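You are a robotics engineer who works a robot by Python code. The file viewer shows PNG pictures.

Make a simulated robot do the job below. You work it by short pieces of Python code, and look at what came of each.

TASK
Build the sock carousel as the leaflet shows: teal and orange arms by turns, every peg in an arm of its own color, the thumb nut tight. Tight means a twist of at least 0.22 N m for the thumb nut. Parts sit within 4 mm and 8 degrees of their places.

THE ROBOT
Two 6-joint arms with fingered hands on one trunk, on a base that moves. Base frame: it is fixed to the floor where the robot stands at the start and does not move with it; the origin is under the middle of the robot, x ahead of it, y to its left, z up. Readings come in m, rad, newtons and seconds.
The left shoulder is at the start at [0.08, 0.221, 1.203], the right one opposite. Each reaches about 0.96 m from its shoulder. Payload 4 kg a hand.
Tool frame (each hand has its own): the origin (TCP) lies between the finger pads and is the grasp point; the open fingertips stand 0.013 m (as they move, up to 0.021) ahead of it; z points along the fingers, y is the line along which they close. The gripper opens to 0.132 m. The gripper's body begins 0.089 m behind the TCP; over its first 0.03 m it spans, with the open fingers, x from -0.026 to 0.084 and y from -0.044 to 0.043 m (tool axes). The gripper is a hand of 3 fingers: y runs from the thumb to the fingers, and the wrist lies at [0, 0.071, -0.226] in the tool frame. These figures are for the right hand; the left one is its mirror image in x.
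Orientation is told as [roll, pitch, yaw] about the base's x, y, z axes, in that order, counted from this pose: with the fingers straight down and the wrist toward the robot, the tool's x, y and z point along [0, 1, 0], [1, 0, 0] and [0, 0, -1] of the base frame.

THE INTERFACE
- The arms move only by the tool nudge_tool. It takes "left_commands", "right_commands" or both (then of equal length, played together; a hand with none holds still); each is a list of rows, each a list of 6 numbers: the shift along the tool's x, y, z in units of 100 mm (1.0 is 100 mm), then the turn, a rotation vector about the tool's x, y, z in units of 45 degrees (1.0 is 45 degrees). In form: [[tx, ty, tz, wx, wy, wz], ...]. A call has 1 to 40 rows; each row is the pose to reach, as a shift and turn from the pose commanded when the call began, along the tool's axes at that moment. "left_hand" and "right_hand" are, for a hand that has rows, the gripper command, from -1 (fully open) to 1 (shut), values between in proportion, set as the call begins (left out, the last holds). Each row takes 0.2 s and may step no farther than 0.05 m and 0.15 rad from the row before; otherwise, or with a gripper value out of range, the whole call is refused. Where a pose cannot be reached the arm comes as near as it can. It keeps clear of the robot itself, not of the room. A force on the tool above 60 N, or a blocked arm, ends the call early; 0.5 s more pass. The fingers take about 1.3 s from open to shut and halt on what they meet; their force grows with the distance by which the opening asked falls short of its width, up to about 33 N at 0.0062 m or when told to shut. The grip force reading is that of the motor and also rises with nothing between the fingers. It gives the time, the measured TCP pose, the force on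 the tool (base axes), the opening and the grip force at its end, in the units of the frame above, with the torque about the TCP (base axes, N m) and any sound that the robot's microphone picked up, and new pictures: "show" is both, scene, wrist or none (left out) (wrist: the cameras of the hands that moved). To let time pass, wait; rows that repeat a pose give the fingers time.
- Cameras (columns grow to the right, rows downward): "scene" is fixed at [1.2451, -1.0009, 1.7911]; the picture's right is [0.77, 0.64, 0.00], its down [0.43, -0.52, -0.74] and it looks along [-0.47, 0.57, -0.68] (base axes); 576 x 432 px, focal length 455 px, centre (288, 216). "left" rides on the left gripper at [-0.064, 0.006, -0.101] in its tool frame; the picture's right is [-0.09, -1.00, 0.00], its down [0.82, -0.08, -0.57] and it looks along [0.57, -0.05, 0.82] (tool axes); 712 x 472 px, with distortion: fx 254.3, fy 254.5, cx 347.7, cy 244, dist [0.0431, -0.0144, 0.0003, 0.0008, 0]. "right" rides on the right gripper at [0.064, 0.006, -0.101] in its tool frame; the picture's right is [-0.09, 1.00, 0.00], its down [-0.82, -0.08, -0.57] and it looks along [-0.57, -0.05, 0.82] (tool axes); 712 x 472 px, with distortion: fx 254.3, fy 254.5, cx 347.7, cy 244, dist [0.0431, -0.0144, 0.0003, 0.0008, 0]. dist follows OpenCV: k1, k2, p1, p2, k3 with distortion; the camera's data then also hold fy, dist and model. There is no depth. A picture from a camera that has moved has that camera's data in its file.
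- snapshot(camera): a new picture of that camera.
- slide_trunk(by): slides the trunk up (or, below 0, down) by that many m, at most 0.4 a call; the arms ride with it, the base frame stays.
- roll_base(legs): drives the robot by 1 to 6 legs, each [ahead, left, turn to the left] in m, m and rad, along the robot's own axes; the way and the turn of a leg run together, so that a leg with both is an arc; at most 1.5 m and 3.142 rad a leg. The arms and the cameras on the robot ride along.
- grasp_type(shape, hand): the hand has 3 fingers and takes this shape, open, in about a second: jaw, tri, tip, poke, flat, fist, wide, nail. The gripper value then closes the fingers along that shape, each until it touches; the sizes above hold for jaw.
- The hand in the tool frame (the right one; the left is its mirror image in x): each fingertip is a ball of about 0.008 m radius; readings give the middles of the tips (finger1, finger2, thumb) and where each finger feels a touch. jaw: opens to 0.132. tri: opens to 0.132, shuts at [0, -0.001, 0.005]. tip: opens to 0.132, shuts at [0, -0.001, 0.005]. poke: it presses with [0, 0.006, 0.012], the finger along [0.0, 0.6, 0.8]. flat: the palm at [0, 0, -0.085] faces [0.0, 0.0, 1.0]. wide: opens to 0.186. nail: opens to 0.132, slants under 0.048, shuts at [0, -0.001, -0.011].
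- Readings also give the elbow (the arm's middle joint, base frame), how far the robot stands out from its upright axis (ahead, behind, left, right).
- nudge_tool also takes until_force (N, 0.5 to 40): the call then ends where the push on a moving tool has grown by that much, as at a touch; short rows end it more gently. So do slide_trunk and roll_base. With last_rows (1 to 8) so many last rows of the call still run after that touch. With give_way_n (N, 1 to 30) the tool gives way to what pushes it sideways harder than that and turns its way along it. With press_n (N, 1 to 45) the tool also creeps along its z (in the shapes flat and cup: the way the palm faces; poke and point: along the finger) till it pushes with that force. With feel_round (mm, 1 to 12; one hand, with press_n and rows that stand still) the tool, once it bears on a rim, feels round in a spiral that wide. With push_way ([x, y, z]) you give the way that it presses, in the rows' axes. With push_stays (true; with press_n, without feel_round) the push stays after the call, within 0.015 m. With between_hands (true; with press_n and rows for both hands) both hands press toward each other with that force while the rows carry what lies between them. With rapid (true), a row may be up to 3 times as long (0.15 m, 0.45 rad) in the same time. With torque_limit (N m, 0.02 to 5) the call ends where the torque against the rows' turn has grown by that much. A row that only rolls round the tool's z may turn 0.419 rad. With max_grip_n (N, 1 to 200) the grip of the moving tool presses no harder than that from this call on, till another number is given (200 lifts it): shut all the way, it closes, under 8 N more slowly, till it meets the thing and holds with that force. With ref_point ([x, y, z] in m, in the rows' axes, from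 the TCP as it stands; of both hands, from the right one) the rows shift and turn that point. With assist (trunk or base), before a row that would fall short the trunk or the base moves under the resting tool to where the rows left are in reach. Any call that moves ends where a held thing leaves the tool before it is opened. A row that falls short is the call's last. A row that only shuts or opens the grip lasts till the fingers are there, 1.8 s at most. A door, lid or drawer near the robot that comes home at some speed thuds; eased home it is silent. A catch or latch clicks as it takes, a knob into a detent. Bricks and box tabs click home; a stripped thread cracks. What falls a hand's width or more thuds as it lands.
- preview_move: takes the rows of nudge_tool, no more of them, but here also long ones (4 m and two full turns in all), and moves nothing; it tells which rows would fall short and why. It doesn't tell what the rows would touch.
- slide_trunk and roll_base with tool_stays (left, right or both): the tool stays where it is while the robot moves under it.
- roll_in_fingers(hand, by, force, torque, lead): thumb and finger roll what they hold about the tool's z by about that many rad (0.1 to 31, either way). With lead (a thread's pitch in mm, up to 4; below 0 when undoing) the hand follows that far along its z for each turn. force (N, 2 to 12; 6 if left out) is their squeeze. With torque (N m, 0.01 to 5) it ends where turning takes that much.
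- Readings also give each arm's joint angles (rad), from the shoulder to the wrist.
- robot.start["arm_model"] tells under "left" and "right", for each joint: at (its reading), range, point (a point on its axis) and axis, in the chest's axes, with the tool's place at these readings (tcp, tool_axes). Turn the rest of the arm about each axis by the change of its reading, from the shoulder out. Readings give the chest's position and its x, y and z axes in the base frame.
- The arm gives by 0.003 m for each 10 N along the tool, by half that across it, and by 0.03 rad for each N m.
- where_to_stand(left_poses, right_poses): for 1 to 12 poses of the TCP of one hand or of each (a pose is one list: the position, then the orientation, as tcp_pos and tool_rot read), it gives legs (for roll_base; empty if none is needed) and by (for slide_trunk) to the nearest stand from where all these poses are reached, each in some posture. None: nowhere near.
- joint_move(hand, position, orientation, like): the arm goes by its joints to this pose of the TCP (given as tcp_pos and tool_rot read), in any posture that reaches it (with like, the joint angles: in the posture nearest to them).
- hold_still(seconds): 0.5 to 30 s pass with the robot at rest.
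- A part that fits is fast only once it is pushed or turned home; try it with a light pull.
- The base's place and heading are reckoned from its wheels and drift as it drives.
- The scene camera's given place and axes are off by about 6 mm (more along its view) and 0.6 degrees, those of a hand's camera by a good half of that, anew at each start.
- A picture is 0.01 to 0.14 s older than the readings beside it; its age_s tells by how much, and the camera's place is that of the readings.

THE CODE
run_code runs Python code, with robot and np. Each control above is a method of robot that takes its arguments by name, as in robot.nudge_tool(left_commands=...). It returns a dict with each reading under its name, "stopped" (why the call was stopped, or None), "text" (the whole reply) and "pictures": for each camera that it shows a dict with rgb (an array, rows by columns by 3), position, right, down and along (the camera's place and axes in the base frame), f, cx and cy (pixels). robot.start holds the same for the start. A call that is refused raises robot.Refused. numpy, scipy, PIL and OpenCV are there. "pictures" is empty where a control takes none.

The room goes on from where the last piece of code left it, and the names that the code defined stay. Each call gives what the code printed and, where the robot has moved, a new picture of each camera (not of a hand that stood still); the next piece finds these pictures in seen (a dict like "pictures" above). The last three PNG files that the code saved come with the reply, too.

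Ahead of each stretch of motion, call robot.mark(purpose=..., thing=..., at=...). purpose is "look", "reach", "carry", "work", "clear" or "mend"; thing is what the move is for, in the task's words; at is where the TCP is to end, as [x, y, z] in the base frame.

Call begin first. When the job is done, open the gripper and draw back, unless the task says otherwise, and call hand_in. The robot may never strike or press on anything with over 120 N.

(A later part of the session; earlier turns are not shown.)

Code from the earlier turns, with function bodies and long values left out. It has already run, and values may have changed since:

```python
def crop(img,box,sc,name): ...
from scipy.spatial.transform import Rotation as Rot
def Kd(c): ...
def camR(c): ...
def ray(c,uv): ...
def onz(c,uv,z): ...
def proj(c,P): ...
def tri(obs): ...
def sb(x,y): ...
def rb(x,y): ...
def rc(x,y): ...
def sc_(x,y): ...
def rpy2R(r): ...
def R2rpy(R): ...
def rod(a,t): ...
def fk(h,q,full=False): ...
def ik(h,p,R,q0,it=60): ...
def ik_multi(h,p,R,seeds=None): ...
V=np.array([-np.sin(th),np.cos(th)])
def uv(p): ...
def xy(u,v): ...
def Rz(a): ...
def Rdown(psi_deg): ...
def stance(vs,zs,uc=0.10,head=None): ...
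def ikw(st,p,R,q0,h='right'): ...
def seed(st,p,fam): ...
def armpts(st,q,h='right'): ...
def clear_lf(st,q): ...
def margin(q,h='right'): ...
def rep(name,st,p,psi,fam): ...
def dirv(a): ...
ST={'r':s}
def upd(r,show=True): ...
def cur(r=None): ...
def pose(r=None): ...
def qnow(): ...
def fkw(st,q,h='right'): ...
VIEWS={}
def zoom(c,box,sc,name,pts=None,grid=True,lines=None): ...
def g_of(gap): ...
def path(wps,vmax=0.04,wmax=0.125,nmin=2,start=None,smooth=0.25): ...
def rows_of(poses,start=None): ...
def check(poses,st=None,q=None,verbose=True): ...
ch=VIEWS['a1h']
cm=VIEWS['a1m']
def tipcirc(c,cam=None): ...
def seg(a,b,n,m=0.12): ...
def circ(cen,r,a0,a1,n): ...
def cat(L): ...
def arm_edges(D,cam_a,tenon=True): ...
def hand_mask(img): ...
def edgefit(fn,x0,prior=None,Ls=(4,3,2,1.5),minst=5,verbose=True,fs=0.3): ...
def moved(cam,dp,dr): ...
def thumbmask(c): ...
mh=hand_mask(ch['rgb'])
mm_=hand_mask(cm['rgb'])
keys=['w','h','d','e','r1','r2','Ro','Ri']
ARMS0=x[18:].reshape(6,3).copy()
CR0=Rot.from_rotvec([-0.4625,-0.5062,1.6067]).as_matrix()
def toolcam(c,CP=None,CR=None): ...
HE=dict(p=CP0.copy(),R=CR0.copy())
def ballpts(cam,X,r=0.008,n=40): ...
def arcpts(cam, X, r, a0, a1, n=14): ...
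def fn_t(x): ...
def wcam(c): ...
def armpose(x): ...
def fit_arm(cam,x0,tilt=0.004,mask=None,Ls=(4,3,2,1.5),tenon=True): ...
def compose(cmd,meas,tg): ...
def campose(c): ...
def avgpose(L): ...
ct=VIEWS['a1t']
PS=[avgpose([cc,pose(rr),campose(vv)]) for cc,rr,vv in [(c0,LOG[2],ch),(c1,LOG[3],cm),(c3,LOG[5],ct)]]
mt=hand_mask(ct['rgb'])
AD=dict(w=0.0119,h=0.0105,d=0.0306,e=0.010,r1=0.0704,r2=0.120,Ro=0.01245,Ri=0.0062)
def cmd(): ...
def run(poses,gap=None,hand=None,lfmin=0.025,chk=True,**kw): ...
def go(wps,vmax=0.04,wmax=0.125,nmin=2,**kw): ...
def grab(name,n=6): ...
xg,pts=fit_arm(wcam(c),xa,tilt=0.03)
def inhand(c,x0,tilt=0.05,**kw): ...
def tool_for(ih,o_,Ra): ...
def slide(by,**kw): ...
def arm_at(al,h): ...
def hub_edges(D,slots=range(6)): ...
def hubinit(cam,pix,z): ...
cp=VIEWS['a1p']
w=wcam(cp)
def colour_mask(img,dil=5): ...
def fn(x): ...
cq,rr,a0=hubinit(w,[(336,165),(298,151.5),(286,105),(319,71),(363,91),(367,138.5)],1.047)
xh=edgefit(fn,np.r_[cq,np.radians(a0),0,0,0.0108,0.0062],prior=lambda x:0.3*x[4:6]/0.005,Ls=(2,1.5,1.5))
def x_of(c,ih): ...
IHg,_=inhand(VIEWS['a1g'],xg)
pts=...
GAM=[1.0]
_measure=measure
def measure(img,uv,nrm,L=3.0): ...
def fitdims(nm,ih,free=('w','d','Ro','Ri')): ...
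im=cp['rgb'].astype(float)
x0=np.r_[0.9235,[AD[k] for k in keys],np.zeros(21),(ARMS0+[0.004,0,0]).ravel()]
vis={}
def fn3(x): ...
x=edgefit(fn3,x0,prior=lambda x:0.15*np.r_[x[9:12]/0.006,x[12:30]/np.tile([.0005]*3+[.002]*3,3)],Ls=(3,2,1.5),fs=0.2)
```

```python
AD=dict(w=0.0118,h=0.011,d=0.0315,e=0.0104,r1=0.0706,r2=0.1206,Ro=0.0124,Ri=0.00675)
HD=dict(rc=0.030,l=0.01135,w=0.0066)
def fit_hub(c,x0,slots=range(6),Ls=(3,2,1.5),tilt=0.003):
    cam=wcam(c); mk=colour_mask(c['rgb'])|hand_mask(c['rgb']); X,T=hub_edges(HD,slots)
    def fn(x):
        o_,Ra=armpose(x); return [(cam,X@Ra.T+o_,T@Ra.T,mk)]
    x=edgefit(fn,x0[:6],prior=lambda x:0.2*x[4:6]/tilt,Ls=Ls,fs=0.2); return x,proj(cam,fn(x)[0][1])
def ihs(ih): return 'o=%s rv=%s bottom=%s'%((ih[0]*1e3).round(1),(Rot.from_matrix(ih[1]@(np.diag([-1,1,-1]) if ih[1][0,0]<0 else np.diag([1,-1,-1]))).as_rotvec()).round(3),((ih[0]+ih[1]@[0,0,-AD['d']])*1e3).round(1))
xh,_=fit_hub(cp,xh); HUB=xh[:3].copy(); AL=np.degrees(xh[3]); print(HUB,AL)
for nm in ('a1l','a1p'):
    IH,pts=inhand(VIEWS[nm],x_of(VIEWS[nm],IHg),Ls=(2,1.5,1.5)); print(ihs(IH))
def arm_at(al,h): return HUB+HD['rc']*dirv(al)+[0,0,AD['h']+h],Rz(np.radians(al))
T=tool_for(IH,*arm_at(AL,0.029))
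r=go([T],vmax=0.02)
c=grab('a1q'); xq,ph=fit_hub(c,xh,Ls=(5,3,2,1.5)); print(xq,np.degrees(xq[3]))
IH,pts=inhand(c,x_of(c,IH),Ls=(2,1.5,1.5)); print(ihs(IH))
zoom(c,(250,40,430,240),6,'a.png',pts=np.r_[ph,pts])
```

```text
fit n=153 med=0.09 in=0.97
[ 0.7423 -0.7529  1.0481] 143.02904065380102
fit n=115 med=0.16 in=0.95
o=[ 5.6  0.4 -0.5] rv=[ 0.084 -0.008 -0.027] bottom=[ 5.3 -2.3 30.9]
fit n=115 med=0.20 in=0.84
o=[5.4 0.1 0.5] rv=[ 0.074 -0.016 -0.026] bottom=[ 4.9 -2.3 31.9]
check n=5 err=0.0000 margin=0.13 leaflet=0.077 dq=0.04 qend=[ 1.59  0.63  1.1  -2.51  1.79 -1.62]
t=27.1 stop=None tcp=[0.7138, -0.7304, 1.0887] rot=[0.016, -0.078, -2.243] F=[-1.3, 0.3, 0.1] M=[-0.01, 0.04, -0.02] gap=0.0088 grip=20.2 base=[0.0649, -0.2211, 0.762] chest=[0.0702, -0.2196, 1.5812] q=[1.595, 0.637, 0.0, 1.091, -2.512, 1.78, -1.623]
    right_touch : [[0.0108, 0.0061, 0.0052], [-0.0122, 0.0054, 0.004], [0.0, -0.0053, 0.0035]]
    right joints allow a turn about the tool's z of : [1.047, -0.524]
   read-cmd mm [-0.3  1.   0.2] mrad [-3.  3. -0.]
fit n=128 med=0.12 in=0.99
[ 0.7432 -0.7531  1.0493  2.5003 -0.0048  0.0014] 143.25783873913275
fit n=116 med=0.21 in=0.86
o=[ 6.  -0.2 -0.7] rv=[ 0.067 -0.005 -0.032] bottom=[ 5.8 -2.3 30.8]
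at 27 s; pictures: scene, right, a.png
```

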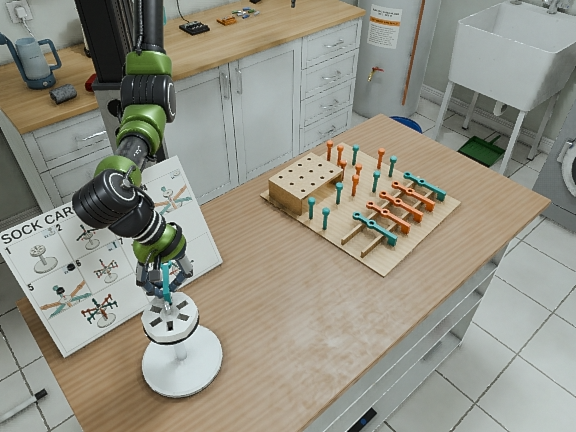

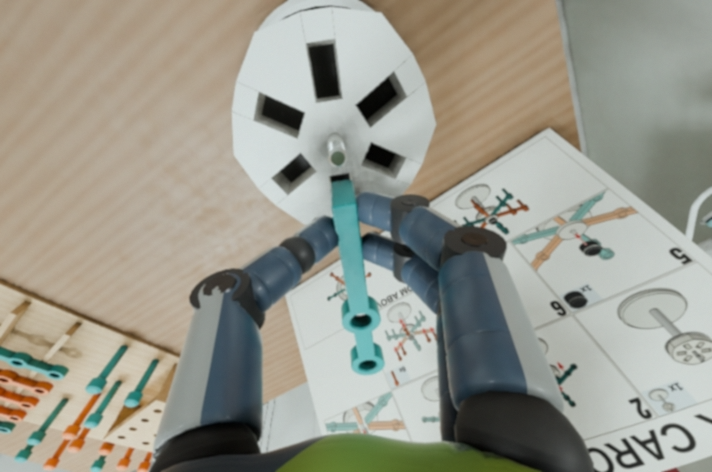

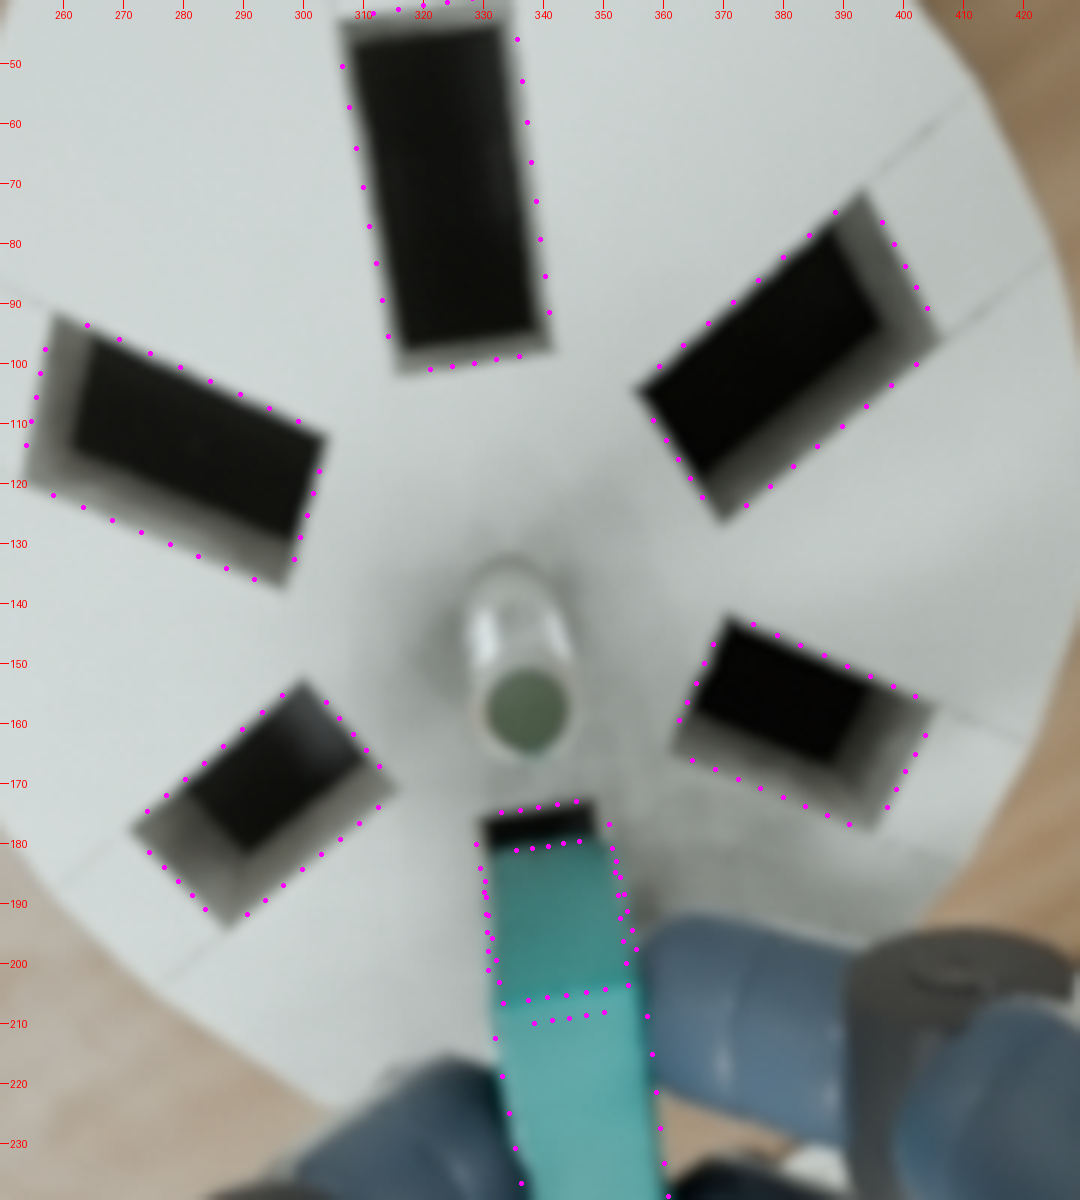

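```python
HD=dict(rc=0.0292,l=0.01105,w=0.00642)
xp,_=fit_hub(cp,xh+[0,0,0.005,0,0,0]); xq,ph=fit_hub(c,xq+[0,0,0.004,0,0,0]); print(xp,xq)
HUB=xq[:3].copy(); AL=np.degrees(xq[3])
p,R=c['tcp']; bot=p+R@(IH[0]+IH[1]@[0,0,-AD['d']]); print('bottom - slot',Rz(xq[3]).T@(bot-HUB-HD['rc']*dirv(AL))*1e3, 'arm axes',Rot.from_matrix(Rz(xq[3]).T@R@IH[1]).as_rotvec())
def corrected(c,T):
    # T is wanted actual pose; carry the present actual-minus-commanded turn over
    return T[0], T[1]@(c['tcp'][1].T@c['cmd'][1])
T1=corrected(c,tool_for(IH,*arm_at(AL,0.0235))); T2=corrected(c,tool_for(IH,*arm_at(AL,-0.001)))
print(T1[0]-cmd()[0],T2[0])
r=go([T1,T2],vmax=0.003,until_force=3.0)
```

```text
fit n=153 med=0.09 in=0.98
fit n=128 med=0.12 in=0.99
[ 0.743  -0.7534  1.0533  2.4963 -0.0008  0.0001] [ 0.7438 -0.7535  1.0532  2.5003 -0.0049  0.0012]
bottom - slot [1.5396 0.3247 4.4944] arm axes [0.0101 0.0087 0.0011]
[ 0.0015 -0.0011 -0.0014] [ 0.7156 -0.7325  1.0625]
check n=11 err=0.0001 margin=0.22 leaflet=0.076 dq=0.02 qend=[ 1.59  0.65  1.   -2.51  1.72 -1.67]
t=29.5 stop=stopped in row 10 (right hand): the force on the tool changed by as much as was asked; the commanded pose now lies on the row's line, as far along as the tool got tcp=[0.7171, -0.732, 1.0717] rot=[0.009, -0.07, -2.244] F=[-0.2, -0.8, 0.0] M=[0.0, -0.01, -0.01] gap=0.0088 grip=19.4 base=[0.0649, -0.2211, 0.762] chest=[0.0703, -0.2198, 1.5812] q=[1.597, 0.649, 0.0, 1.016, -2.51, 1.738, -1.656]
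    right_touch : [[0.0119, 0.0058, 0.0051], [-0.0124, 0.0056, 0.0039], [0.0007, -0.0063, 0.004]]
    right joints allow a turn about the tool's z of : [1.047, -0.873]
    stopped in row 10 (right hand) : the force on the tool changed by as much as was asked; the commanded pose now lies on the row's line, as far along as the tool got
   read-cmd mm [1.5 0.5 0. ] mrad [-5.  3. -0.]
at 29 s; pictures: scene, right
```

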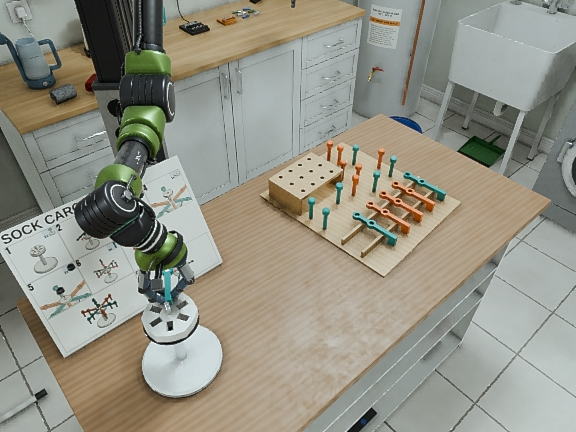

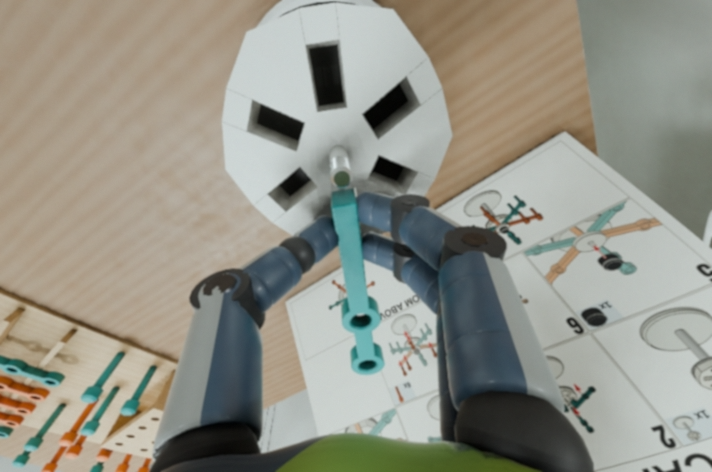

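```python
c=grab('a1s'); xs,ph=fit_hub(c,xq,slots=[1,2,3,4,5]); print(xs,np.degrees(xs[3]))
IH2,pts=inhand(c,x_of(c,IH),Ls=(2,1.5,1.5),tenon=False); print(ihs(IH2))
def rel(c,xs,ih,k=0):
    p,R=c['tcp']; a=xs[3]+k*np.pi/3; o_=p+R@ih[0]; Rh=Rz(a)
    return 'top-slot mm %s rot %s'%((Rh.T@(o_-xs[:3])*1e3-[HD['rc']*1e3,0,0]).round(1),Rot.from_matrix(Rh.T@R@ih[1]).as_rotvec().round(3))
print(rel(c,xs,IH2),rel(c,xs,IH))
cam=wcam(c); o_,Ra=armpose(xs); X,T=hub_edges(HD,[2,3,4,5,1])
L=[]
for dz in (0.012,0.020):
    L.append(proj(cam,(X-[0,0,dz])@Ra.T+o_))
zoom(c,(230,30,440,250),5.5,'a.png',pts=np.r_[L[1]])
zoom(c,(290,130,400,260),9,'b.png')
```

```text
fit n=120 med=0.12 in=1.00
[ 0.7434 -0.7538  1.055   2.5001 -0.001   0.0004] 143.2459474997402
fit n=101 med=0.24 in=0.83
o=[ 5.8 -0.3 -0.5] rv=[ 0.053 -0.005 -0.031] bottom=[ 5.6 -2.  31. ]
top-slot mm [ 0.  -0.6 17.2] rot [0.014 0.001 0.   ] top-slot mm [-0.2 -0.5 17.4] rot [0.001 0.001 0.   ]
at 29 s; pictures: a.png, b.png
```

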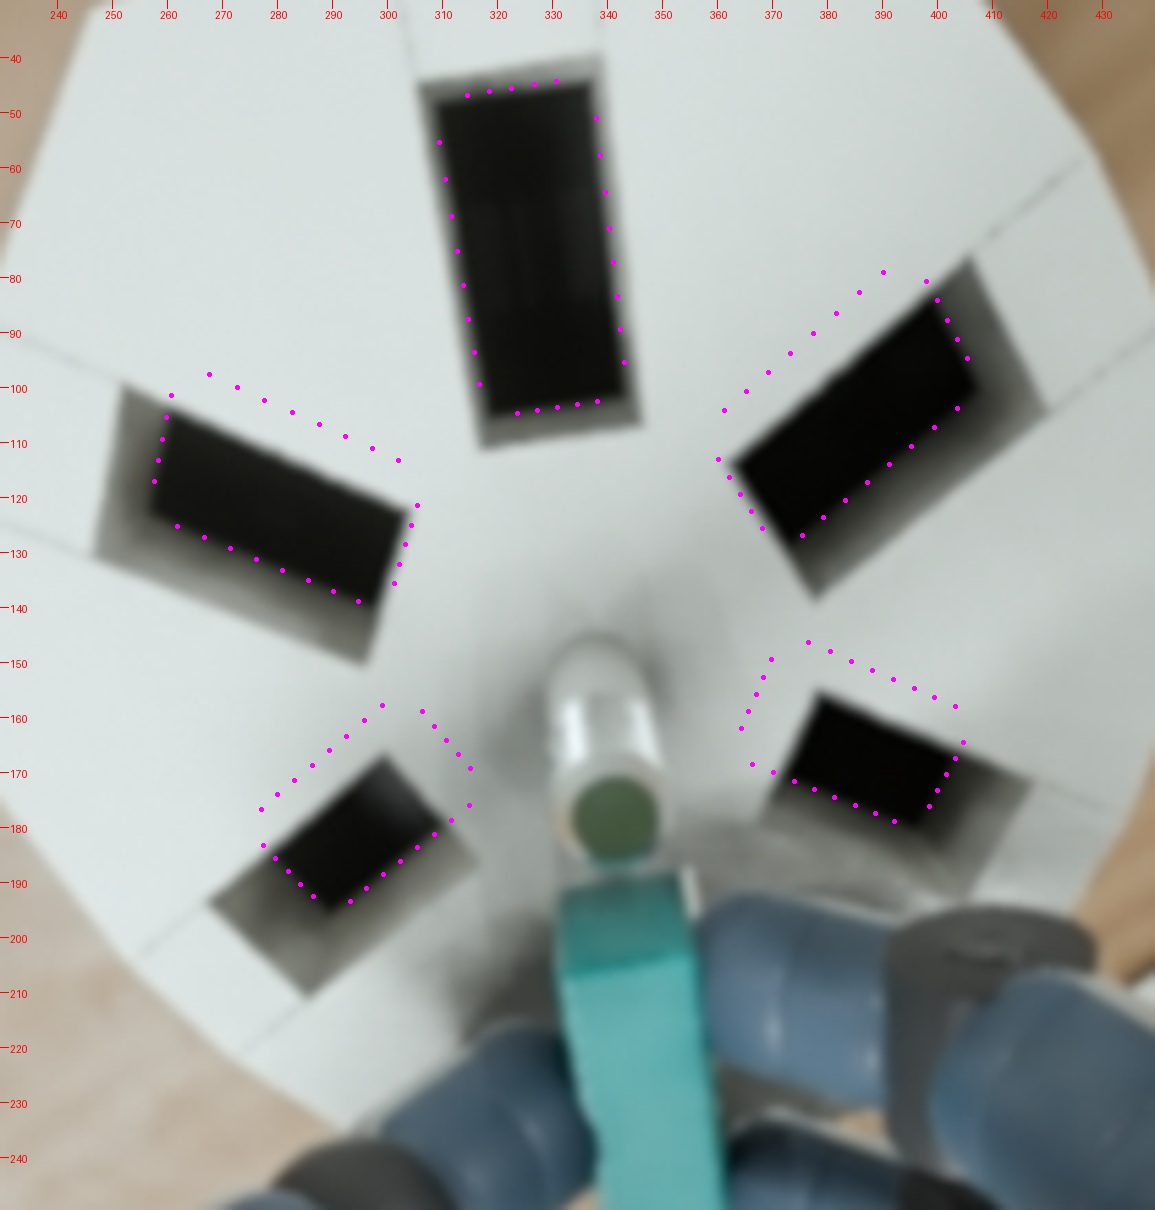

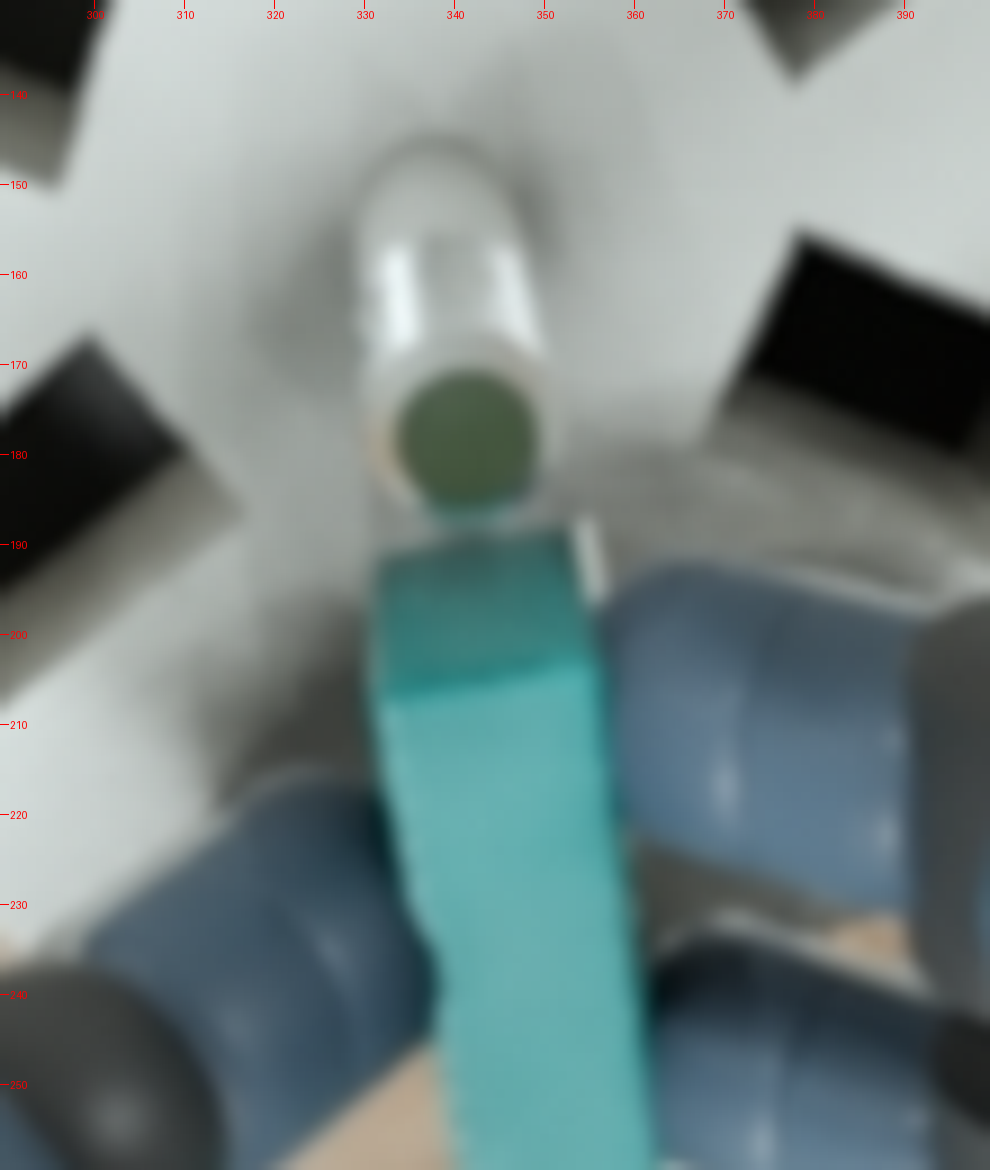

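```python
def press(n,rows=4,**kw):
    way=(cmd()[1].T@np.array([0,0,-1.])).round(4).tolist()
    return run([cmd()]*rows,press_n=n,push_way=way,chk=False,**kw)
robot.mark(purpose='work',thing='teal arm',at=T2[0].tolist())
r=press(6.0,rows=4)
c=grab('a1s2'); xs,ph=fit_hub(c,xs,slots=[1,2,3,4,5]); print(xs,np.degrees(xs[3]))
IH2,pts=inhand(c,x_of(c,IH),Ls=(2,1.5,1.5),tenon=False); print(ihs(IH2)); print(rel(c,xs,IH2))
zoom(c,(290,130,400,260),9,'b.png')
```

```text
t=30.5 stop=None tcp=[0.717, -0.7318, 1.0715] rot=[0.012, -0.069, -2.247] F=[-0.1, -1.5, 5.4] M=[0.04, -0.07, -0.02] gap=0.0087 grip=20.0 base=[0.0649, -0.2211, 0.762] chest=[0.0689, -0.2198, 1.5822] q=[1.597, 0.651, 0.0, 1.012, -2.508, 1.733, -1.658]
    left_mean force : [0.22, -0.06, 0.01]
    right_mean force : [0.28, -0.69, 4.22]
    right_touch : [[0.0109, 0.0071, 0.005], [-0.012, 0.0075, 0.0038], [-0.0012, -0.0066, 0.006]]
    right joints allow a turn about the tool's z of : [1.047, -0.873]
   read-cmd mm [0. 0. 0.] mrad [-6. -0. -3.]
fit n=50 med=0.13 in=0.78
[ 0.7436 -0.7543  1.0563  2.5021 -0.0011 -0.0525] 143.36196121097348
fit n=101 med=0.25 in=0.85
o=[ 6.  -0.1 -0.7] rv=[ 0.058 -0.    -0.03 ] bottom=[ 5.9 -2.  30.7]
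top-slot mm [-0.4 -2.2 15.9] rot [ 0.01   0.009 -0.005]
at 31 s; pictures: scene, b.png
```

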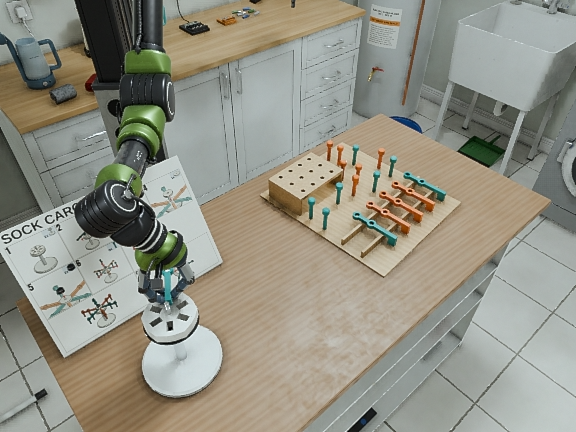

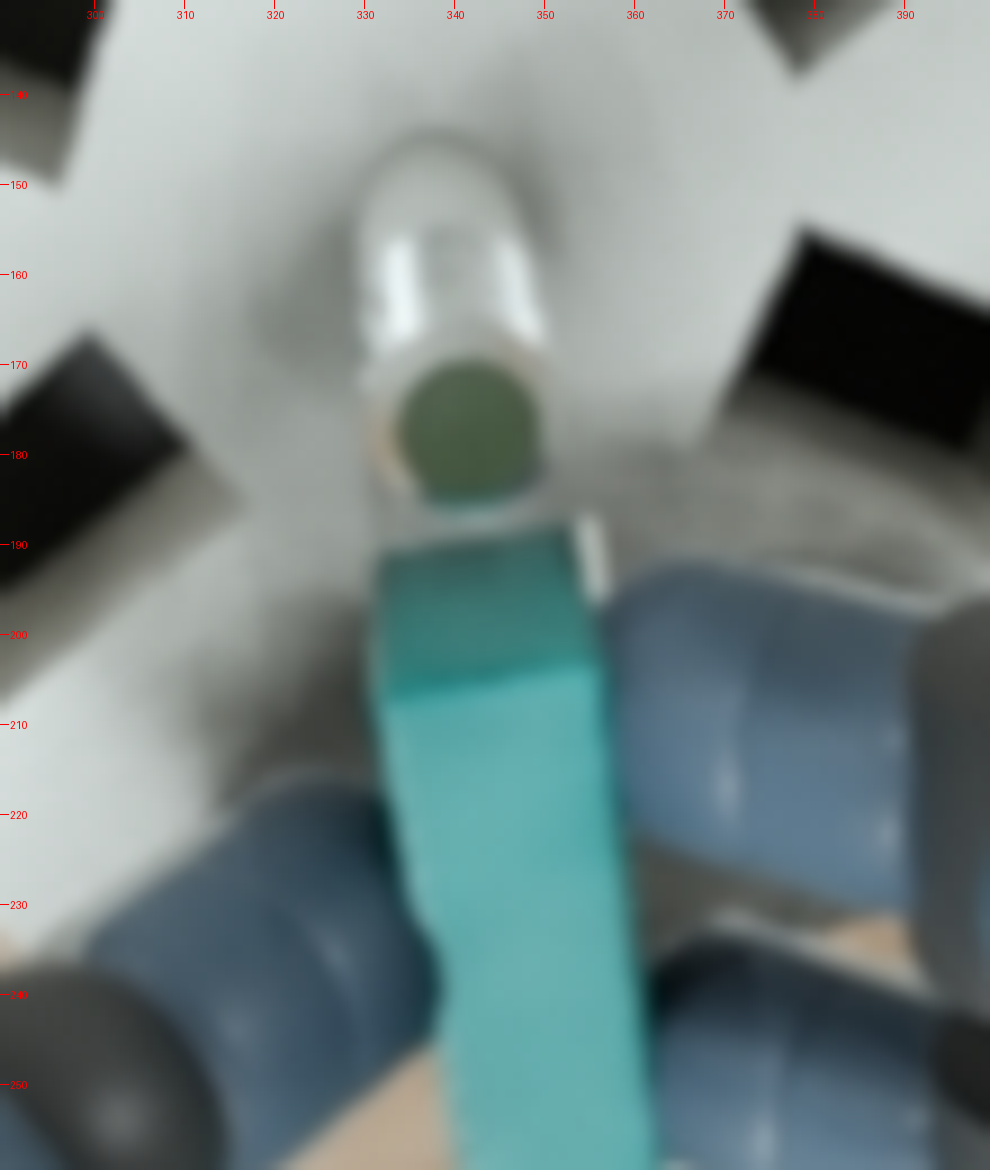

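```python
p0,Rc_=cmd()
r=run([(p0+[0,0,0.001],Rc_)]*3,gap=0.021,chk=False)
print(r['right_fingertips'])
c=grab('a1r'); xs,ph=fit_hub(c,xq+[0,0,0.002,0,0,0],slots=[1,2,3,4,5]); print(xs,np.degrees(xs[3]))
x1,pts=fit_arm(wcam(c),np.r_[xs[:3]+HD['rc']*dirv(np.degrees(xs[3]))+[0,0,0.013],xs[3],0,0],tilt=0.03,tenon=False,Ls=(5,4,3,2,1.5))
def rel2(xs,x1,k=0):
    a=xs[3]+k*np.pi/3; o_,Ra=armpose(x1); Rh=Rz(a)
    return 'top-slot mm %s rot %s'%((Rh.T@(o_-xs[:3])*1e3-[HD['rc']*1e3,0,0]).round(1),Rot.from_matrix(Rh.T@Ra).as_rotvec().round(3))
print(rel2(xs,x1))
zoom(c,(280,130,420,385),5,'b.png',pts=np.r_[pts,ph])
```

```text
t=31.7 stop=None tcp=[0.7148, -0.7318, 1.071] rot=[0.01, -0.069, -2.245] F=[-1.2, -0.9, 4.2] M=[0.07, -0.07, -0.01] gap=0.0228 grip=0.0 base=[0.0649, -0.2211, 0.762] chest=[0.0685, -0.2197, 1.5822] q=[1.597, 0.653, 0.0, 1.009, -2.51, 1.735, -1.66]
    left_mean force : [-0.14, 0.11, -0.13]
    right_mean force : [-0.58, -1.31, 3.95]
    right_touch : [None, None, [-0.0035, -0.0201, 0.0143]]
    right joints allow a turn about the tool's z of : [1.047, -0.873]
   read-cmd mm [-2.2  0.  -1.5] mrad [-5.  1. -1.]
[[0.0126, 0.0188, 0.0044], [-0.0122, 0.0187, 0.0055], [-0.0003, -0.0178, 0.0031]]
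fit n=118 med=0.14 in=0.99
[ 0.7454 -0.7534  1.0561  2.4984 -0.0003  0.0006] 143.14780681579396
fit n=112 med=0.22 in=0.82
top-slot mm [ 0.7  1.1 16.5] rot [-0.052  0.045  0.   ]
at 32 s; pictures: scene, right, b.png
```

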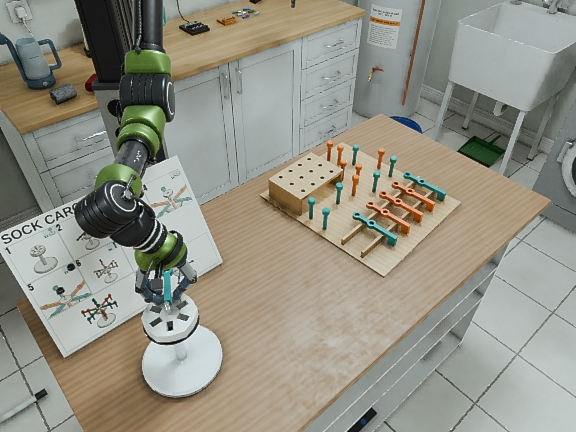

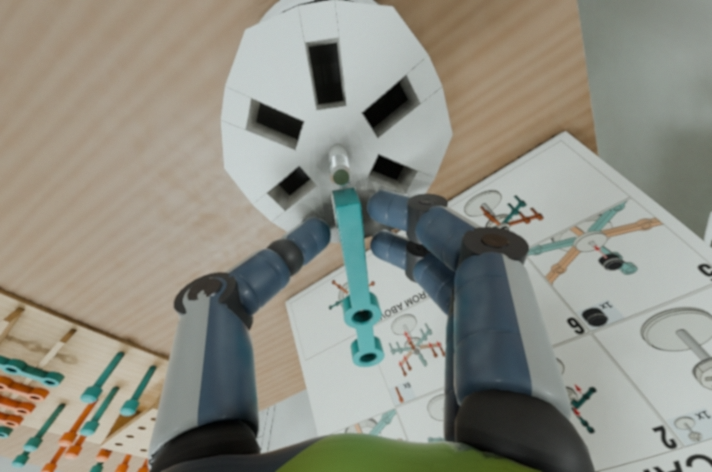

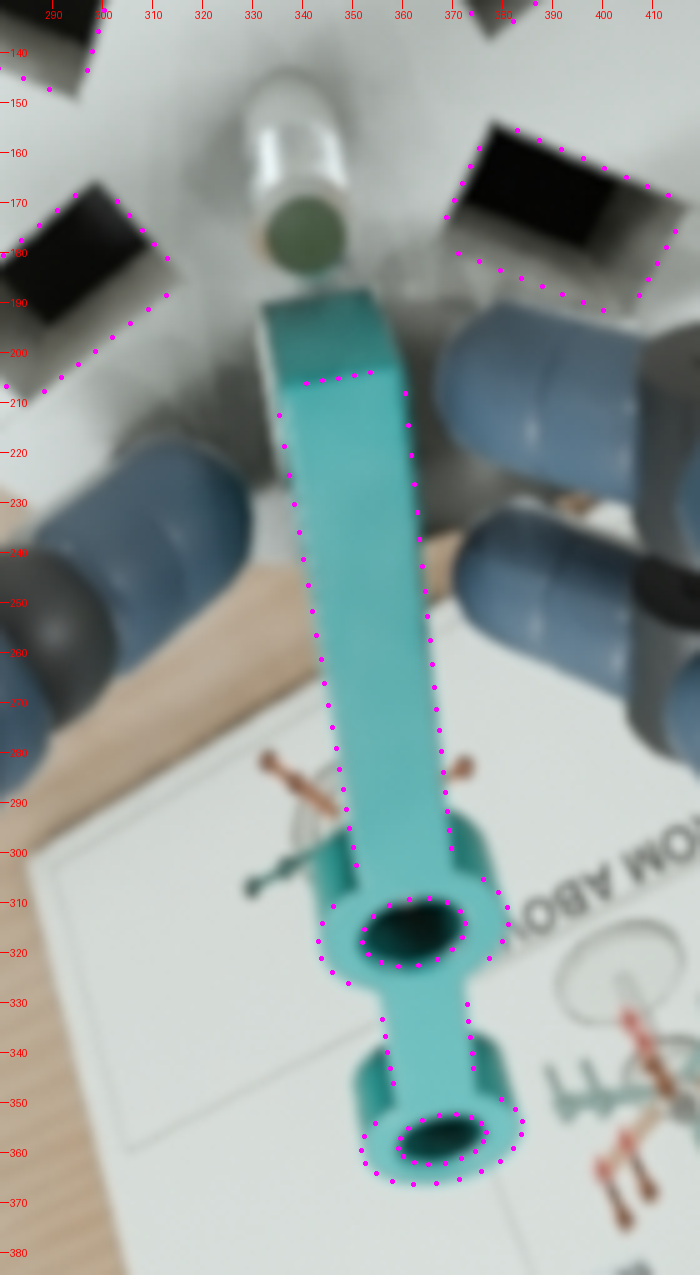

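```python
ST['cmd']=(np.array([0.7162,-0.7319,1.0702]),cmd()[1])
HUB=np.array([0.7437,-0.7536,1.0548]); AL=143.2
Rp=Rdown(AL+90-360)
def over(al,r_,z): return np.r_[(HUB+r_*dirv(al))[:2],HUB[2]+z]
Pp=over(AL,HD['rc']+0.004,0.0165+0.0143+0.004)
r=go([(Pp,Rp)],vmax=0.012)
r=run([cmd()],hand=1.0,max_grip_n=20,chk=False); print(r['right_fingertips'])
r=go([(over(AL,HD['rc']+0.004,0.018),Rp)],vmax=0.003,until_force=6.0)
c=grab('a1u'); xs,ph=fit_hub(c,xq+[0,0,0.002,0,0,0],slots=[1,2,3,4,5]); print(xs,np.degrees(xs[3]))
x1,pts=fit_arm(wcam(c),np.r_[xs[:3]+HD['rc']*dirv(np.degrees(xs[3]))+[0,0,0.012],xs[3],0,0],tilt=0.03,tenon=False,Ls=(5,4,3,2,1.5))
print(rel2(xs,x1))
zoom(c,(280,130,420,385),5,'b.png',pts=np.r_[pts,ph])
```

```text
check n=4 err=0.0000 margin=0.21 leaflet=0.080 dq=0.02 qend=[ 1.61  0.68  1.   -2.44  1.8  -1.67]
t=33.0 stop=None tcp=[0.7179, -0.734, 1.0881] rot=[0.003, 0.001, -2.215] F=[0.2, -0.1, 0.4] M=[0.0, 0.01, 0.03] gap=0.0217 grip=0.0 base=[0.0649, -0.2211, 0.762] chest=[0.0708, -0.2195, 1.5818] q=[1.621, 0.677, 0.0, 1.004, -2.44, 1.794, -1.672]
    right joints allow a turn about the tool's z of : [1.222, -0.524]
   read-cmd mm [ 0.8 -0.3 -1.5] mrad [-1. -3. -2.]
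t=34.4 stop=None tcp=[0.7177, -0.7342, 1.0881] rot=[0.003, 0.001, -2.217] F=[0.0, 0.6, 0.7] M=[-0.01, -0.02, 0.0] gap=0.0004 grip=19.0 base=[0.0649, -0.2211, 0.762] chest=[0.0706, -0.2196, 1.5818] q=[1.621, 0.679, 0.0, 1.004, -2.44, 1.794, -1.672]
    left_mean force : [-0.05, 0.04, 0.09]
    right_mean force : [0.01, -0.16, -0.02]
    right joints allow a turn about the tool's z of : [1.222, -0.524]
   read-cmd mm [ 0.6 -0.5 -1.5] mrad [-1. -3. -4.]
[[0.0115, 0.0057, 0.0054], [-0.0115, 0.0041, 0.0048], [0.0, -0.005, 0.0039]]
check n=8 err=0.0000 margin=0.21 leaflet=0.084 dq=0.01 qend=[ 1.62  0.68  0.96 -2.45  1.76 -1.7 ]
t=36.3 stop=stopped in row 7 (right hand): the force on the tool changed by as much as was asked; the commanded pose now lies on the row's line, as far along as the tool got tcp=[0.7177, -0.7339, 1.0803] rot=[0.001, 0.001, -2.217] F=[-0.1, 0.8, 2.7] M=[0.02, 0.03, -0.01] gap=0.0004 grip=20.0 base=[0.0649, -0.2211, 0.762] chest=[0.0706, -0.2194, 1.5818] q=[1.621, 0.684, 0.0, 0.972, -2.443, 1.775, -1.688]
    right joints allow a turn about the tool's z of : [1.222, -0.873]
    stopped in row 7 (right hand) : the force on the tool changed by as much as was asked; the commanded pose now lies on the row's line, as far along as the tool got
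   read-cmd mm [ 0.6 -0.2  0. ] mrad [ 0. -1. -4.]
fit n=126 med=0.11 in=0.99
[ 0.744  -0.7529  1.0538  2.4994 -0.0018  0.    ] 143.20394702510885
fit n=82 med=0.16 in=0.83
top-slot mm [-1.4  0.5 13.7] rot [-0.005  0.    -0.003]
at 36 s; pictures: scene, right, b.png
```

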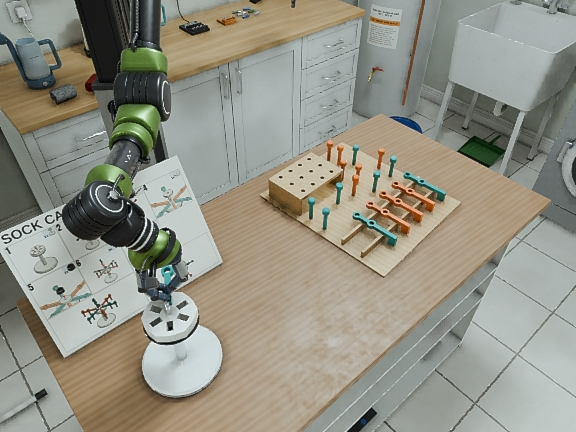

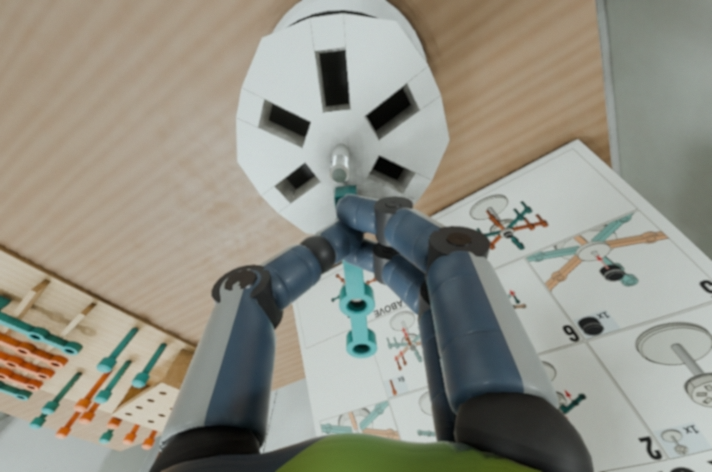

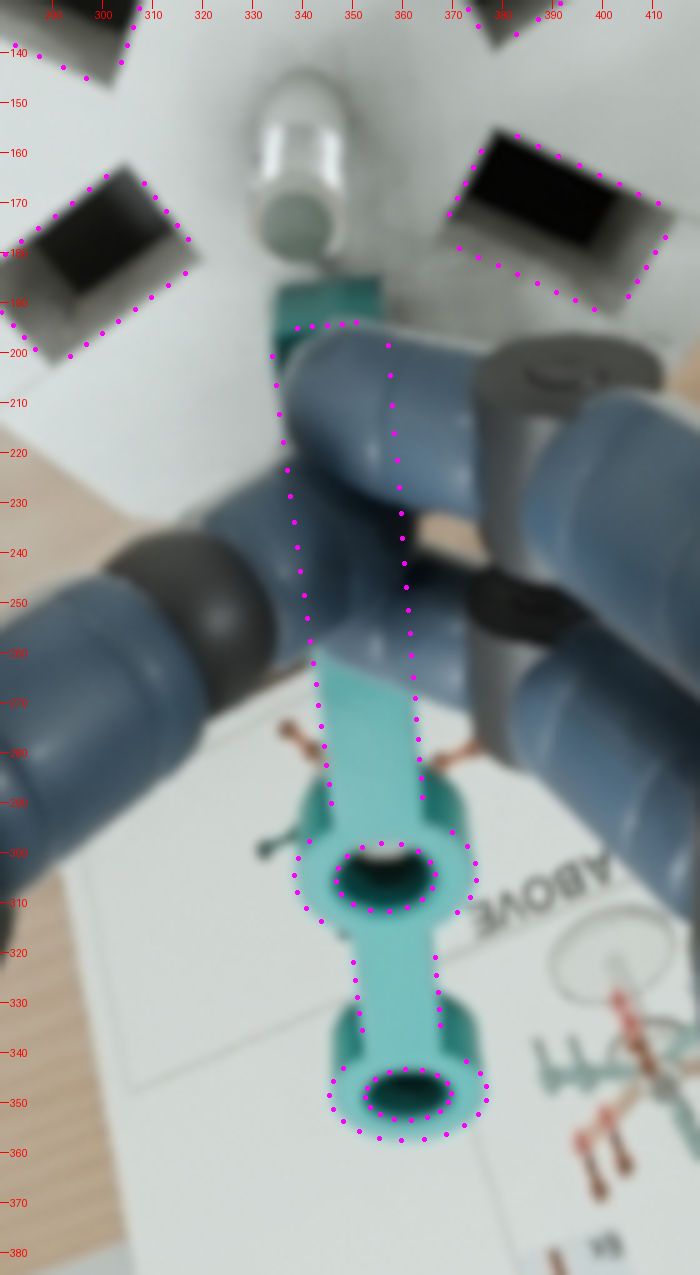

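```python
r=press(12.0,rows=4)
c=grab('a1v'); xs,ph=fit_hub(c,xs,slots=[1,2,3,4,5]); print(xs,np.degrees(xs[3]))
x1,pts=fit_arm(wcam(c),x1,tilt=0.03,tenon=False,Ls=(3,2,1.5)); print(rel2(xs,x1))
zoom(c,(310,150,390,230),10,'b.png')
print(r['text'][-400:])
```

```text
t=37.4 stop=None tcp=[0.7172, -0.734, 1.0798] rot=[0.008, 0.002, -2.215] F=[-0.1, 0.0, 11.7] M=[0.05, 0.06, 0.0] gap=0.0004 grip=19.5 base=[0.0649, -0.2211, 0.762] chest=[0.0683, -0.2182, 1.5828] q=[1.621, 0.684, 0.0, 0.965, -2.445, 1.77, -1.695]
    left_mean force : [0.18, 0.01, -0.14]
    right_mean force : [0.58, -1.32, 8.46]
    right joints allow a turn about the tool's z of : [1.222, -0.873]
   read-cmd mm [0. 0. 0.] mrad [-3. -8. -2.]
fit n=128 med=0.10 in=0.99
[ 0.7446 -0.753   1.0538  2.5003 -0.0043 -0.0008] 143.25518963982856
fit n=82 med=0.19 in=0.83
top-slot mm [-0.7  0.4 13. ] rot [-0.011 -0.002 -0.004]
.0, 0.965, -2.445, 1.77, -1.695]
right_elbow: [0.449, -0.5302, 1.3166]
right joints allow a turn about the tool's z of: [1.222, -0.873]
trunk travel left (down, up): [-0.835, 0.005]
robot x, y, heading: [0.0649, -0.2211, 0.762]
stands out: [0.616, 0.29, 0.706, 0.909]
chest position: [0.0683, -0.2182, 1.5828]
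chest axes: [[0.7279, 0.6857, -0.0012], [-0.6857, 0.7279, -0.0006], [0.0005, 0.0013, 1.0]]
at 37 s; pictures: scene, b.png
```

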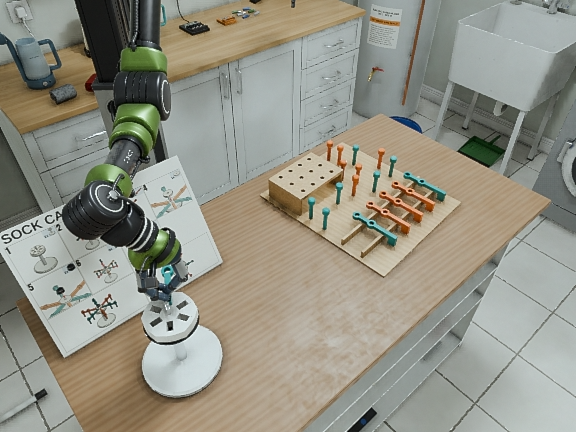

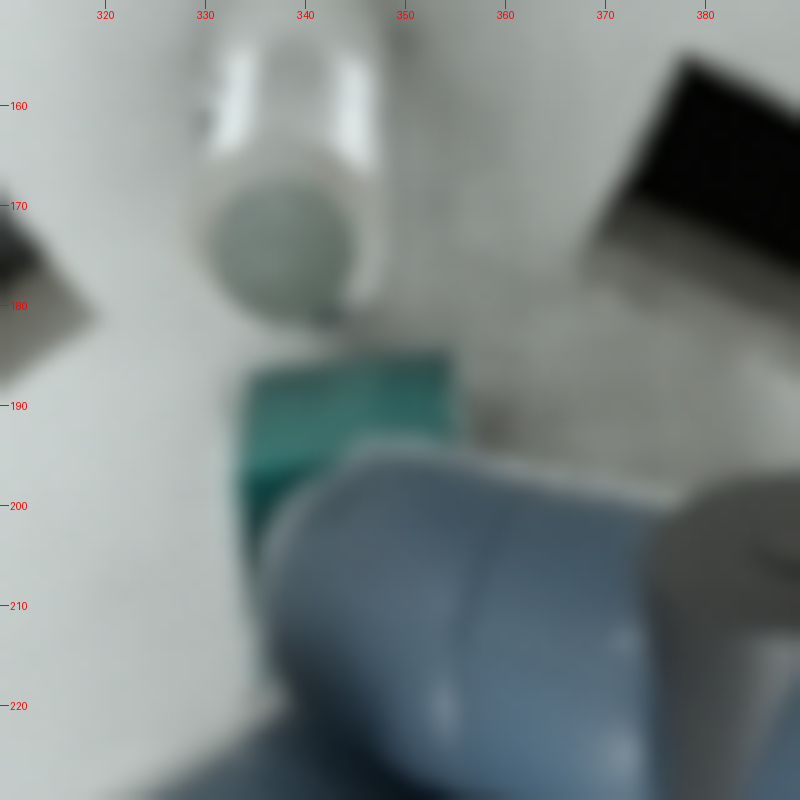

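```python
ST['cmd']=(np.array([0.7172,-0.7342,1.0765]),cmd()[1])
AD.update(h=0.0118,d=0.0318)
HUB=np.array([0.7438,-0.7534,1.0543]); AL=143.2
TR=x[30:].reshape(6,3).copy() if len(x)>40 else None
print(TR)
ZA=0.9240
def st_shift(dv,zs):
    c_,Rc=cur(); return np.r_[c_[:2]+dv*V,zs],Rc
def seedf(st,p,fam,AB):
    q=np.array(seed(st,p,fam))
    if AB=='A': q[4]+=np.pi*fam; q[5]*=-1; q[6]+=np.pi*fam
    return q
def feas(st,poses,fam,AB='B'):
    q=seedf(st,poses[0][0],fam,AB); mm=9;lf=9
    for p,R in poses:
        q,e=ikw(st,p,R,q)
        if e>5e-4: return None
        mm=min(mm,margin(q)); lf=min(lf,clear_lf(st,q))
    return mm,lf
def best(dv,poses,fam,AB='B'):
    out=[]
    for zs in (1.3,1.35,1.4,1.45,1.5,1.55,1.582):
        f=feas(st_shift(dv,zs),poses,fam,AB)
        if f and f[0]>0.08 and f[1]>0.04: out.append('%.2f(%.2f)'%(zs,f[0]))
    return ' '.join(out)
for i in (1,2,3,4,5):
    for g in (-1,1):
        a=TR[i,2]; P=np.r_[TR[i,:2]+0.0065*np.array([np.cos(a),np.sin(a)]),ZA]; R=Rdown(np.degrees(a)-90*g)
        for dv in (0,0.05,0.1,0.15,0.2,0.25):
            b_=best(dv,[(P,R),(P+[0,0,0.05],R)],g)
            if b_: print('pick',i,'G',g,'dv',dv,b_)
for al,g,fam in [(23.2,-1,1),(263.2,1,-1),(83.2,-1,-1),(323.2,-1,1),(323.2,1,-1),(203.2,1,1)]:
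    P=HUB+0.036*dirv(al)+[0,0,0.015]; R=Rdown(al-90*g)
    for dv in (0,0.05,0.1,0.15,0.2):
        b_=best(dv,[(P,R),(P+[0,0,0.055],R)],fam)
        if b_: print('place',al,'G',g,'fam',fam,'dv',dv,b_)
```

```text
[[ 0.9099 -0.2307  3.0864]
 [ 0.9132 -0.1667  3.0864]
 [ 0.9168 -0.1032  3.083 ]
 [ 0.9202 -0.0395  3.081 ]
 [ 0.9236  0.0241  3.0766]
 [ 0.9272  0.0877  3.073 ]]
pick 1 G -1 dv 0 1.30(0.21) 1.35(0.30) 1.40(0.39) 1.45(0.50)
pick 1 G -1 dv 0.05 1.30(0.14) 1.35(0.22) 1.40(0.31) 1.45(0.42) 1.50(0.49)
pick 1 G -1 dv 0.1 1.35(0.15) 1.40(0.24) 1.45(0.34) 1.50(0.46)
pick 1 G -1 dv 0.15 1.35(0.09) 1.40(0.18) 1.45(0.28) 1.50(0.39)
pick 1 G -1 dv 0.2 1.40(0.13) 1.45(0.23) 1.50(0.34)
pick 1 G -1 dv 0.25 1.40(0.08) 1.45(0.18) 1.50(0.29)
pick 1 G 1 dv 0 1.40(0.14)
pick 1 G 1 dv 0.05 1.40(0.10) 1.45(0.22)
pick 1 G 1 dv 0.1 1.40(0.09) 1.45(0.20)
pick 1 G 1 dv 0.15 1.40(0.11) 1.45(0.21) 1.50(0.33)
pick 1 G 1 dv 0.2 1.40(0.13) 1.45(0.23) 1.50(0.34)
pick 1 G 1 dv 0.25 1.35(0.08) 1.40(0.17) 1.45(0.27) 1.50(0.38) 1.55(0.37)
pick 2 G -1 dv 0 1.30(0.31) 1.35(0.39) 1.40(0.49) 1.45(0.44)
pick 2 G -1 dv 0.05 1.30(0.22) 1.35(0.31) 1.40(0.40) 1.45(0.51)
pick 2 G -1 dv 0.1 1.30(0.15) 1.35(0.23) 1.40(0.32) 1.45(0.42) 1.50(0.54)
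pick 2 G -1 dv 0.15 1.30(0.08) 1.35(0.16) 1.40(0.25) 1.45(0.35) 1.50(0.46)
pick 2 G -1 dv 0.2 1.35(0.10) 1.40(0.19) 1.45(0.29) 1.50(0.40)
pick 2 G -1 dv 0.25 1.40(0.13) 1.45(0.23) 1.50(0.34) 1.55(0.30)
pick 2 G 1 dv 0.1 1.40(0.09) 1.45(0.20)
pick 2 G 1 dv 0.15 1.45(0.18)
pick 2 G 1 dv 0.2 1.40(0.09) 1.45(0.19) 1.50(0.30)
pick 2 G 1 dv 0.25 1.40(0.11) 1.45(0.21) 1.50(0.32)
pick 3 G -1 dv 0 1.30(0.42) 1.35(0.51) 1.40(0.44)
pick 3 G -1 dv 0.05 1.30(0.32) 1.35(0.41) 1.40(0.50) 1.45(0.46)
pick 3 G -1 dv 0.1 1.30(0.23) 1.35(0.32) 1.40(0.41) 1.45(0.52) 1.50(0.28)
pick 3 G -1 dv 0.15 1.30(0.16) 1.35(0.24) 1.40(0.33) 1.45(0.43) 1.50(0.55)
pick 3 G -1 dv 0.2 1.30(0.09) 1.35(0.17) 1.40(0.26) 1.45(0.36) 1.50(0.47)
pick 3 G -1 dv 0.25 1.35(0.11) 1.40(0.20) 1.45(0.29) 1.50(0.40) 1.55(0.39)
pick 3 G 1 dv 0.15 1.45(0.19)
pick 3 G 1 dv 0.2 1.45(0.16)
pick 3 G 1 dv 0.25 1.45(0.17) 1.50(0.28)
pick 4 G -1 dv 0 1.30(0.50)
pick 4 G -1 dv 0.05 1.30(0.44) 1.35(0.53) 1.40(0.43)
pick 4 G -1 dv 0.1 1.30(0.33) 1.35(0.42) 1.40(0.52) 1.45(0.47)
pick 4 G -1 dv 0.15 1.30(0.25) 1.35(0.33) 1.40(0.42) 1.45(0.53) 1.50(0.35)
pick 4 G -1 dv 0.2 1.30(0.17) 1.35(0.25) 1.40(0.34) 1.45(0.45) 1.50(0.56)
pick 4 G -1 dv 0.25 1.30(0.10) 1.35(0.18) 1.40(0.27) 1.45(0.37) 1.50(0.48) 1.55(0.29)
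pick 4 G 1 dv 0.2 1.45(0.18)
pick 4 G 1 dv 0.25 1.45(0.15)
pick 5 G -1 dv 0.05 1.30(0.46)
pick 5 G -1 dv 0.1 1.30(0.45) 1.35(0.55) 1.40(0.41)
pick 5 G -1 dv 0.15 1.30(0.35) 1.35(0.43) 1.40(0.53) 1.45(0.47)
pick 5 G -1 dv 0.2 1.30(0.26) 1.35(0.34) 1.40(0.44) 1.45(0.55) 1.50(0.38)
pick 5 G -1 dv 0.25 1.30(0.18) 1.35(0.26) 1.40(0.36) 1.45(0.46) 1.50(0.57)
pick 5 G 1 dv 0.25 1.45(0.17)
place 23.2 G -1 fam 1 dv 0 1.55(0.38) 1.58(0.41)
place 23.2 G -1 fam 1 dv 0.05 1.55(0.33) 1.58(0.36)
place 23.2 G -1 fam 1 dv 0.1 1.50(0.25) 1.55(0.29) 1.58(0.31)
place 23.2 G -1 fam 1 dv 0.15 1.40(0.17) 1.45(0.19) 1.50(0.22) 1.55(0.26)
place 23.2 G -1 fam 1 dv 0.2 1.30(0.12) 1.35(0.13) 1.40(0.15) 1.45(0.17)
place 263.2 G 1 fam -1 dv 0 1.55(0.25) 1.58(0.25)
place 263.2 G 1 fam -1 dv 0.05 1.50(0.19) 1.55(0.19) 1.58(0.19)
place 263.2 G 1 fam -1 dv 0.1 1.45(0.14) 1.50(0.14) 1.55(0.14)
place 263.2 G 1 fam -1 dv 0.15 1.40(0.09)
place 83.2 G -1 fam -1 dv 0 1.58(0.35)
place 83.2 G -1 fam -1 dv 0.05 1.58(0.28)
place 83.2 G -1 fam -1 dv 0.1 1.55(0.22) 1.58(0.22)
place 83.2 G -1 fam -1 dv 0.15 1.50(0.16) 1.55(0.16) 1.58(0.16)
place 83.2 G -1 fam -1 dv 0.2 1.40(0.11) 1.45(0.11) 1.50(0.11)
place 323.2 G -1 fam 1 dv 0 1.45(0.17) 1.50(0.25) 1.55(0.35)
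place 323.2 G -1 fam 1 dv 0.05 1.40(0.21) 1.45(0.29) 1.50(0.30)
place 323.2 G -1 fam 1 dv 0.1 1.30(0.30) 1.35(0.33)
place 323.2 G 1 fam -1 dv 0 1.45(0.09) 1.50(0.18)
place 323.2 G 1 fam -1 dv 0.05 1.40(0.12)
place 203.2 G 1 fam 1 dv 0 1.58(0.28)
place 203.2 G 1 fam 1 dv 0.05 1.58(0.22)
place 203.2 G 1 fam 1 dv 0.1 1.55(0.16) 1.58(0.17)
place 203.2 G 1 fam 1 dv 0.15 1.50(0.09) 1.55(0.12) 1.58(0.13)
at 37 s; pictures: none, as the robot has not moved
```

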